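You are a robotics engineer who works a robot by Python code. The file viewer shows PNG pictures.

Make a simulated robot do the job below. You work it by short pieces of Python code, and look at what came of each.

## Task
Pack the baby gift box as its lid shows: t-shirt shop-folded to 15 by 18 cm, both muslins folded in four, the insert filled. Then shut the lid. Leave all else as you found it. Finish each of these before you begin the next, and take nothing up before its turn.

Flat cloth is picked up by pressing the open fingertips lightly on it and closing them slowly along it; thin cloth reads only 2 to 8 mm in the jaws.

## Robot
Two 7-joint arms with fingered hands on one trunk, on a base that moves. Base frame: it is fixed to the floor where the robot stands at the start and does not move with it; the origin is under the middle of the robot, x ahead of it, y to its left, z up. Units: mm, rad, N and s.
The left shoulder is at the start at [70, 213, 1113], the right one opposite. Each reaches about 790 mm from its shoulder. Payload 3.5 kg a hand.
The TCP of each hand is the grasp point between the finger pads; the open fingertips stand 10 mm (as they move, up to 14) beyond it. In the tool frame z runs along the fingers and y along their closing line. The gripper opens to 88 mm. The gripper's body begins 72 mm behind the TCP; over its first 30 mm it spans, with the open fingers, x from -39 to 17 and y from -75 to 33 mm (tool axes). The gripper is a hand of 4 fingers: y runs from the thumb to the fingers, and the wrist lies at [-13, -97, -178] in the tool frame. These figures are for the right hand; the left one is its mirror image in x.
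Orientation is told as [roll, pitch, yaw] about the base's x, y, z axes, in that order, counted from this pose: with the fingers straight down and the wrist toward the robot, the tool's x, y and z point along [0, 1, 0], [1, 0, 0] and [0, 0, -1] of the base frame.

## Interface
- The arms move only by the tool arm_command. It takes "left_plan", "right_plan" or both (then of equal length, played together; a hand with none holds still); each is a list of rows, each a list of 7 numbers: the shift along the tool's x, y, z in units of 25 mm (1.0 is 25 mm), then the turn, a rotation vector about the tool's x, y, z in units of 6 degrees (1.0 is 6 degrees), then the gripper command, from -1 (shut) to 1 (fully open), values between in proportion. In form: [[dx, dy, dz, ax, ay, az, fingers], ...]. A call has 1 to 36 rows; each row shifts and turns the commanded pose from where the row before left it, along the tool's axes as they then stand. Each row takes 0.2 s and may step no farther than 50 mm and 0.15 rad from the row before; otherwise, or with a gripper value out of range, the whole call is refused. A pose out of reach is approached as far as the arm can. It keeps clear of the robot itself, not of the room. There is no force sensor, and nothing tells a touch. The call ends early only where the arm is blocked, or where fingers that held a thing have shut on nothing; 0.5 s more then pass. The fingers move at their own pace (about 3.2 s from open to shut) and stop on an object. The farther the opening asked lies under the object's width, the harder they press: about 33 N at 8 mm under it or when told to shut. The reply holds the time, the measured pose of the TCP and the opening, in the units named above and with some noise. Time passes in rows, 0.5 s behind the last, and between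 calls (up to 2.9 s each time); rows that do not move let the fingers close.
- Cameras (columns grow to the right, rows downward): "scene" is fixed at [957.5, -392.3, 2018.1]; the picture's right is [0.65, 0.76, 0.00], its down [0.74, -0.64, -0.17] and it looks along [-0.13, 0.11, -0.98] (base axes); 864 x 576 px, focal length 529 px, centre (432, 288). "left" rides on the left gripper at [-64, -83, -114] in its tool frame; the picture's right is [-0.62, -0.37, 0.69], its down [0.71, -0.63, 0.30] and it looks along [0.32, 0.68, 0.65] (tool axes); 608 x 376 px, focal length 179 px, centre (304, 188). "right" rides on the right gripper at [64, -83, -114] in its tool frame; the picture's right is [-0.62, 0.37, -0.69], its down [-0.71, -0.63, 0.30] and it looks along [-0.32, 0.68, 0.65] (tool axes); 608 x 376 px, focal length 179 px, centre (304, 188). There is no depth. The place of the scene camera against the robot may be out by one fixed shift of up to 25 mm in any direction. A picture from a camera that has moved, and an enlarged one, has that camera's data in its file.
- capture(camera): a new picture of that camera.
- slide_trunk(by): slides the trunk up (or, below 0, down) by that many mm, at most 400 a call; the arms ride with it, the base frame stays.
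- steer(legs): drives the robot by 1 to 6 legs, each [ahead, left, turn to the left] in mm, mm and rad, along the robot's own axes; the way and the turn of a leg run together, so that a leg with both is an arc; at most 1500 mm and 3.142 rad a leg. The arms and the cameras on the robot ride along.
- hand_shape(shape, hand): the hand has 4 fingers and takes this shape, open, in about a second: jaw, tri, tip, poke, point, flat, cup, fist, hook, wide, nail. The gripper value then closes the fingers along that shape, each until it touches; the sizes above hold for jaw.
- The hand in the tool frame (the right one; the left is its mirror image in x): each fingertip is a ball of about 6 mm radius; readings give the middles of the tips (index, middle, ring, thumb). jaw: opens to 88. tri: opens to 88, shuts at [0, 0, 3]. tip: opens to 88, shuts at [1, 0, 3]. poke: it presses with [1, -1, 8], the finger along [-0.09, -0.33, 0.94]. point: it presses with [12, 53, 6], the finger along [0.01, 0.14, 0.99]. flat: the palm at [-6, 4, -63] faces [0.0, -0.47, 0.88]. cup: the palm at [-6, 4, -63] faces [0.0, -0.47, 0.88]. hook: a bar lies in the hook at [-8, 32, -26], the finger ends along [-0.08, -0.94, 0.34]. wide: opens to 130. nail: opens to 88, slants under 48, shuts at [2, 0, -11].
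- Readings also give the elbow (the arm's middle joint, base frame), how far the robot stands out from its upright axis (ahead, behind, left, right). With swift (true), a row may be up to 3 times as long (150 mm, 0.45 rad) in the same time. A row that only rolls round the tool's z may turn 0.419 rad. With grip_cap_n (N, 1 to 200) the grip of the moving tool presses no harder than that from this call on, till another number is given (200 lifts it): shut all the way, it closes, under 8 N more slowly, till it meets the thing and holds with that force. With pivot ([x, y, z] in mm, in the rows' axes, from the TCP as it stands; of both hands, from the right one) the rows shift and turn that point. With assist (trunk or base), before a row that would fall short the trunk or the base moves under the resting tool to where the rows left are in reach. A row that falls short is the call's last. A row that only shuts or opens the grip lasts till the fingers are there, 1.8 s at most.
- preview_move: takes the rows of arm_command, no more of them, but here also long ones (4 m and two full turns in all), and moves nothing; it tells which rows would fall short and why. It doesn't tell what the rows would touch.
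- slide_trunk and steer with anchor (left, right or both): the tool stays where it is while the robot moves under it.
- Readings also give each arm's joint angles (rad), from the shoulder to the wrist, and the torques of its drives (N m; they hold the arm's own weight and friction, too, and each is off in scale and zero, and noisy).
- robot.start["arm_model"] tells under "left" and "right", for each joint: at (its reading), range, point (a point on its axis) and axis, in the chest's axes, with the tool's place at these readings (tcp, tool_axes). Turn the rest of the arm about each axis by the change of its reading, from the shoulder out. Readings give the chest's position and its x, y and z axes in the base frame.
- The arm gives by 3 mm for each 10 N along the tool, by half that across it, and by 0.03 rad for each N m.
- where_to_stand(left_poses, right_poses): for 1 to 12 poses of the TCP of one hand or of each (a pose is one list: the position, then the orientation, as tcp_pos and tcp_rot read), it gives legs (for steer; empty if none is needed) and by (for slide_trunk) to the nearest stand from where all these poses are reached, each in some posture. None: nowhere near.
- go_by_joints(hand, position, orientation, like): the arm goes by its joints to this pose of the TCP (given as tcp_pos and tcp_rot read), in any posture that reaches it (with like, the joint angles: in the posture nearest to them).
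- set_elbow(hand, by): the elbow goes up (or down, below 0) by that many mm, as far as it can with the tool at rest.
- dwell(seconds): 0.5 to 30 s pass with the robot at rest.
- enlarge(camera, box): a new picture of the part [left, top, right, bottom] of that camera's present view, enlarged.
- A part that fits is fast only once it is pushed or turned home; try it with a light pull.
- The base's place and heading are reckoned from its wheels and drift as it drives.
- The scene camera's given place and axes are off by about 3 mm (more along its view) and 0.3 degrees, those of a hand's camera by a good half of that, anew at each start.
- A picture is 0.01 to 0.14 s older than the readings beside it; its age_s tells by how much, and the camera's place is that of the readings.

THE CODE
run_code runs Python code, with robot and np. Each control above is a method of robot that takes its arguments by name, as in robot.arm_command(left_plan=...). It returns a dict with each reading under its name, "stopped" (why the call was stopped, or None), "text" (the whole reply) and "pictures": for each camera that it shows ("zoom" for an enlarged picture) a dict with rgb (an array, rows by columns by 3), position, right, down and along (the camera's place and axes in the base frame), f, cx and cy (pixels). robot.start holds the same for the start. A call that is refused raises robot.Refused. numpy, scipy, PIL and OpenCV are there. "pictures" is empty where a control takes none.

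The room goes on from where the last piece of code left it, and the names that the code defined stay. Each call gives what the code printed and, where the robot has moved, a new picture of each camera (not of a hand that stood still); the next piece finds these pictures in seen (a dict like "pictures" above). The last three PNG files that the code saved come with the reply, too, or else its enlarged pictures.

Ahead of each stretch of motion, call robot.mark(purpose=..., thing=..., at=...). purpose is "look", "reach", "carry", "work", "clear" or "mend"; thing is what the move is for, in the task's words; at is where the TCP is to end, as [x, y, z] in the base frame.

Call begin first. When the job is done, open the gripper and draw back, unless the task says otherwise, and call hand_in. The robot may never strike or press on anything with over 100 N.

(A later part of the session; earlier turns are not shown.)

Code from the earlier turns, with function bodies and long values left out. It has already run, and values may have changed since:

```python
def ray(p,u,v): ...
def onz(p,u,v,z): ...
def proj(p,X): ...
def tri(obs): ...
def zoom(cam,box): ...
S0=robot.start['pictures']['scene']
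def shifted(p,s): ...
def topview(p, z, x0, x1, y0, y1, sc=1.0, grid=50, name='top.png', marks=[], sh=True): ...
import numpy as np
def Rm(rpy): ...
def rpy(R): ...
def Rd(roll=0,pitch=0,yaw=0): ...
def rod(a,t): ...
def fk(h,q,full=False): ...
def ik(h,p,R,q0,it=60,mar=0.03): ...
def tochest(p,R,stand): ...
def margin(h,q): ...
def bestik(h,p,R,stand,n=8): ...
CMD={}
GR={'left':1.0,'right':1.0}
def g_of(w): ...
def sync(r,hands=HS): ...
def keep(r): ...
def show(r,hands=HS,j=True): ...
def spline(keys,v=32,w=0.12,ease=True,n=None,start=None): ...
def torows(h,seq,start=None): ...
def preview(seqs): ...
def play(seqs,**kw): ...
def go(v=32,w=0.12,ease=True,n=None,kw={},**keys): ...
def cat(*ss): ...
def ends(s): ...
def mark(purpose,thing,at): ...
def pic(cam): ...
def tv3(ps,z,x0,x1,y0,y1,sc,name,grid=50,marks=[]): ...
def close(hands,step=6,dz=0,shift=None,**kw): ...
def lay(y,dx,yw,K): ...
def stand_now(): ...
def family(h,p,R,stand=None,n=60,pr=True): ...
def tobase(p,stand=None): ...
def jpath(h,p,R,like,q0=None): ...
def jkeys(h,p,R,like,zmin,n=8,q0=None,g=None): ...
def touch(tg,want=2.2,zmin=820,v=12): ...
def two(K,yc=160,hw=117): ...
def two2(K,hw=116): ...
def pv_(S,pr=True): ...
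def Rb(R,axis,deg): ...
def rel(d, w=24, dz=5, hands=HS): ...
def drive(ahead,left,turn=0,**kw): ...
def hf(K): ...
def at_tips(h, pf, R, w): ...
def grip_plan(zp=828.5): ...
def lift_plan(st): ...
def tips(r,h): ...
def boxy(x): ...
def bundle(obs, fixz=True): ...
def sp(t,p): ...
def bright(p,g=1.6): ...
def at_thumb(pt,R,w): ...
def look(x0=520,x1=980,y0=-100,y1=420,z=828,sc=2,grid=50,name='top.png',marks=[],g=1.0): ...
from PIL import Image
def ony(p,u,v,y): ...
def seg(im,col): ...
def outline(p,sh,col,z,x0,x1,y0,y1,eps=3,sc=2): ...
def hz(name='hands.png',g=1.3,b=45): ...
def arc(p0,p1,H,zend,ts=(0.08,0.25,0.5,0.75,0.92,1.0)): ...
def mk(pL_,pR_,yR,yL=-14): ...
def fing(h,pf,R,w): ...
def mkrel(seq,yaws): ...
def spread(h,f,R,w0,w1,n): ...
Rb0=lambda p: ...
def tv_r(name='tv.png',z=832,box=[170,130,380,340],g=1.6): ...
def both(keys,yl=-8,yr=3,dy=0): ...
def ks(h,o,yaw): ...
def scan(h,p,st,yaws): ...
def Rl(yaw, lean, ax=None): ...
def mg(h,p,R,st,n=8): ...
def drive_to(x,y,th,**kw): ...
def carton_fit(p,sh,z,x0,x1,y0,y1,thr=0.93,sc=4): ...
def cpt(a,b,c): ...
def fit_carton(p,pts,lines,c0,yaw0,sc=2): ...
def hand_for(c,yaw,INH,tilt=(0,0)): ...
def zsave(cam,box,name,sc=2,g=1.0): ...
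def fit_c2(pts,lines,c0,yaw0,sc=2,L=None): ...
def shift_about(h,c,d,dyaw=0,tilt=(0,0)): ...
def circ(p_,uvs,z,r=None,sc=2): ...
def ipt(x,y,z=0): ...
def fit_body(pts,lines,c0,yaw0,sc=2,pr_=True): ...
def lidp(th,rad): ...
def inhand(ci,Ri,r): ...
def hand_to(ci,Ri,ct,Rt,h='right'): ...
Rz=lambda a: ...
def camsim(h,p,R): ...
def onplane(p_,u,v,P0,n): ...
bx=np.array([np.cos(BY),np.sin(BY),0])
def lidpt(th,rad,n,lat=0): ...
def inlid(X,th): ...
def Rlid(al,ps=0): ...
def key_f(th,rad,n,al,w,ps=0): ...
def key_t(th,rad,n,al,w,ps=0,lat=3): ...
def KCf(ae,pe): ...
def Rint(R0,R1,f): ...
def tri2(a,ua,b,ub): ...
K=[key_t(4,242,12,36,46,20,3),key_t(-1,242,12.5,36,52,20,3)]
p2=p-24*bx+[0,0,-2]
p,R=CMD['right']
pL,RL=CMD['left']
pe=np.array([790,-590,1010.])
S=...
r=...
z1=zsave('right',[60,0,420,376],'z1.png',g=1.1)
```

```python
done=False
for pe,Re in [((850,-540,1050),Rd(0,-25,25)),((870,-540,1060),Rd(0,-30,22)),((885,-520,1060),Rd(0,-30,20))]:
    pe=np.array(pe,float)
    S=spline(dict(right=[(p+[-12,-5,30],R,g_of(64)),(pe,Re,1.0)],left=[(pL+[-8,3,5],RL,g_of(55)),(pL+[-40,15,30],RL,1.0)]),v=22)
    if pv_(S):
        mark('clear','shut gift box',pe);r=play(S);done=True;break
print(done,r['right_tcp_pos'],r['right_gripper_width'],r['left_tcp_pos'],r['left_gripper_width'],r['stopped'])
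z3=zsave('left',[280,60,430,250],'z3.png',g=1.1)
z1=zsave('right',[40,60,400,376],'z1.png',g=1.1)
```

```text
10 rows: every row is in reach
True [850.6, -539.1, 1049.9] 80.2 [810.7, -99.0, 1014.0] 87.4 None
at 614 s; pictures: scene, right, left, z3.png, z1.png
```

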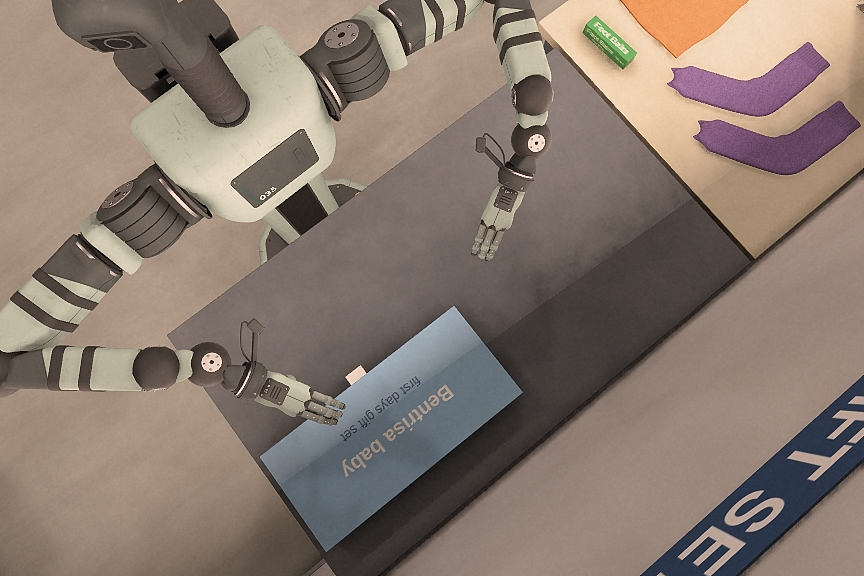

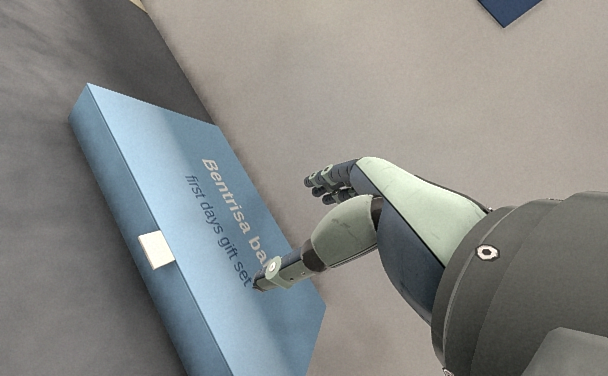

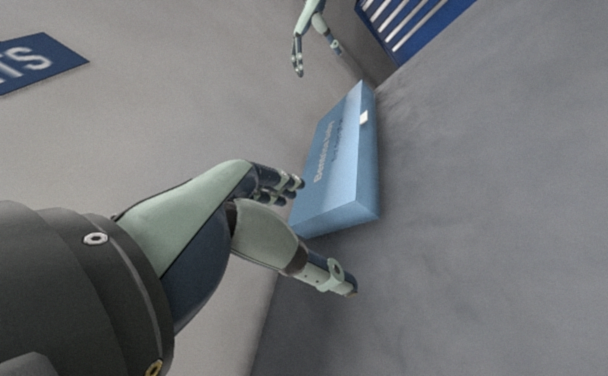

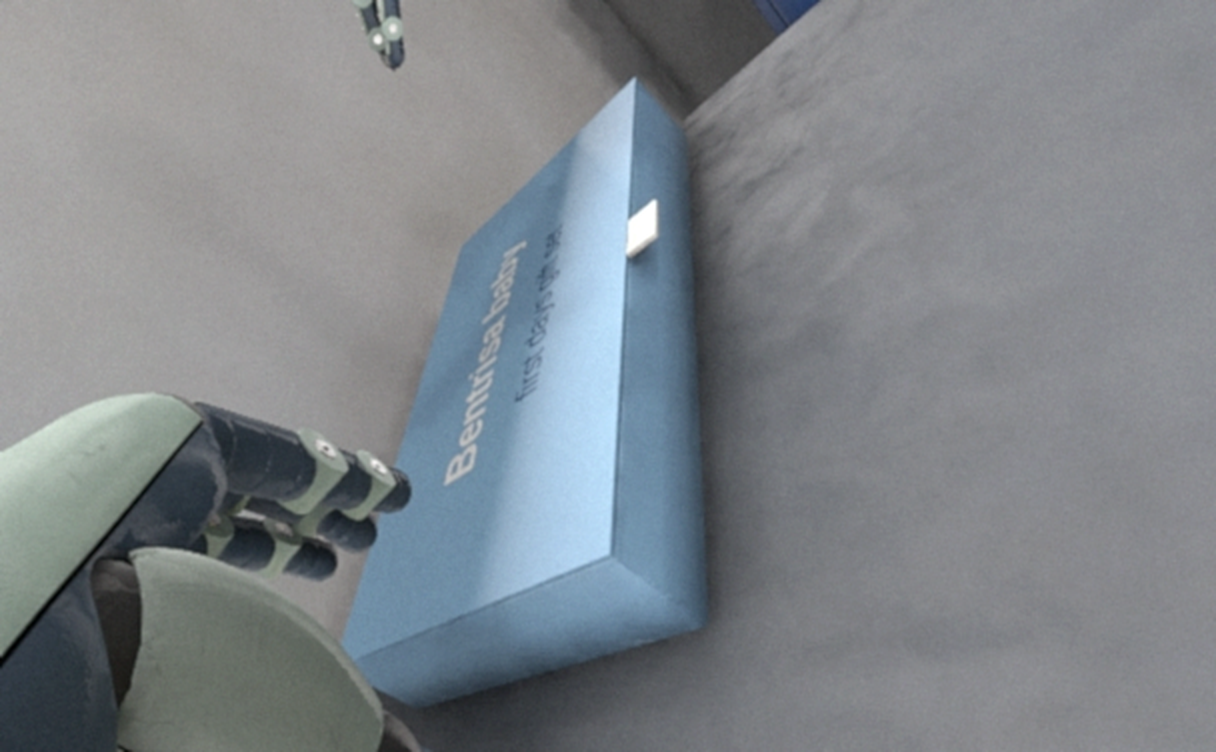

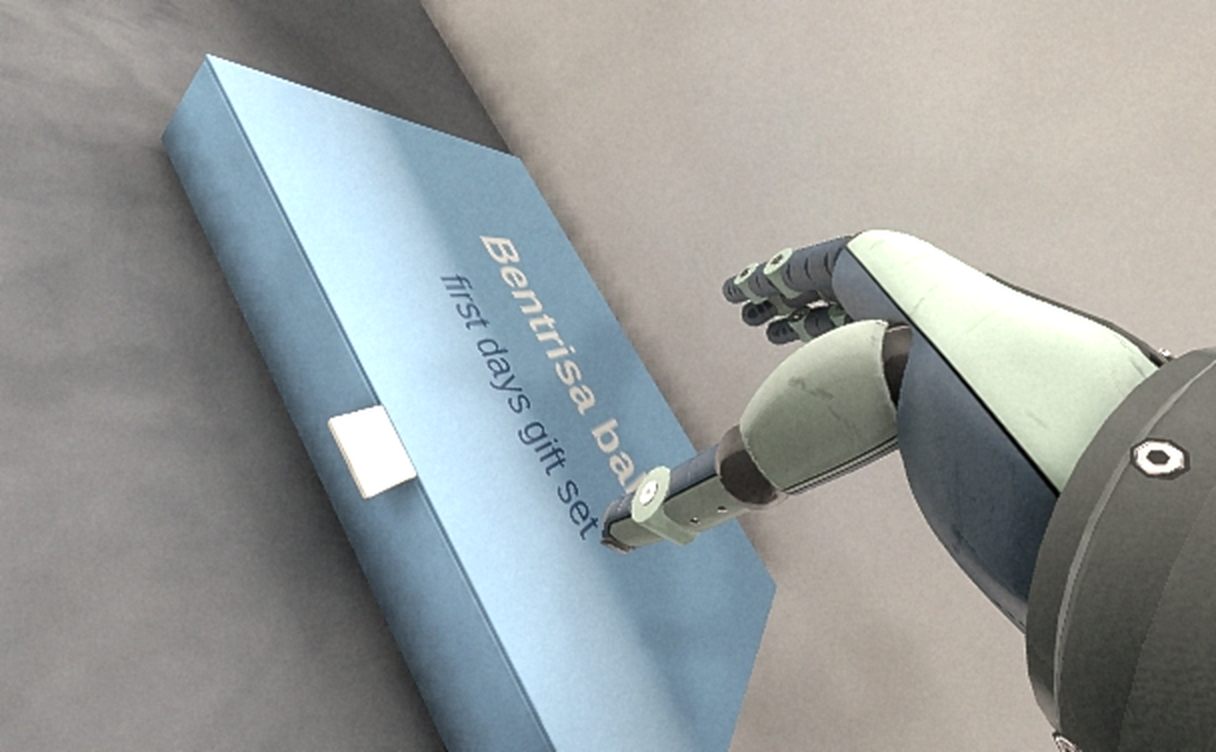

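Request:
hand_in()

```text
Handed in.
```

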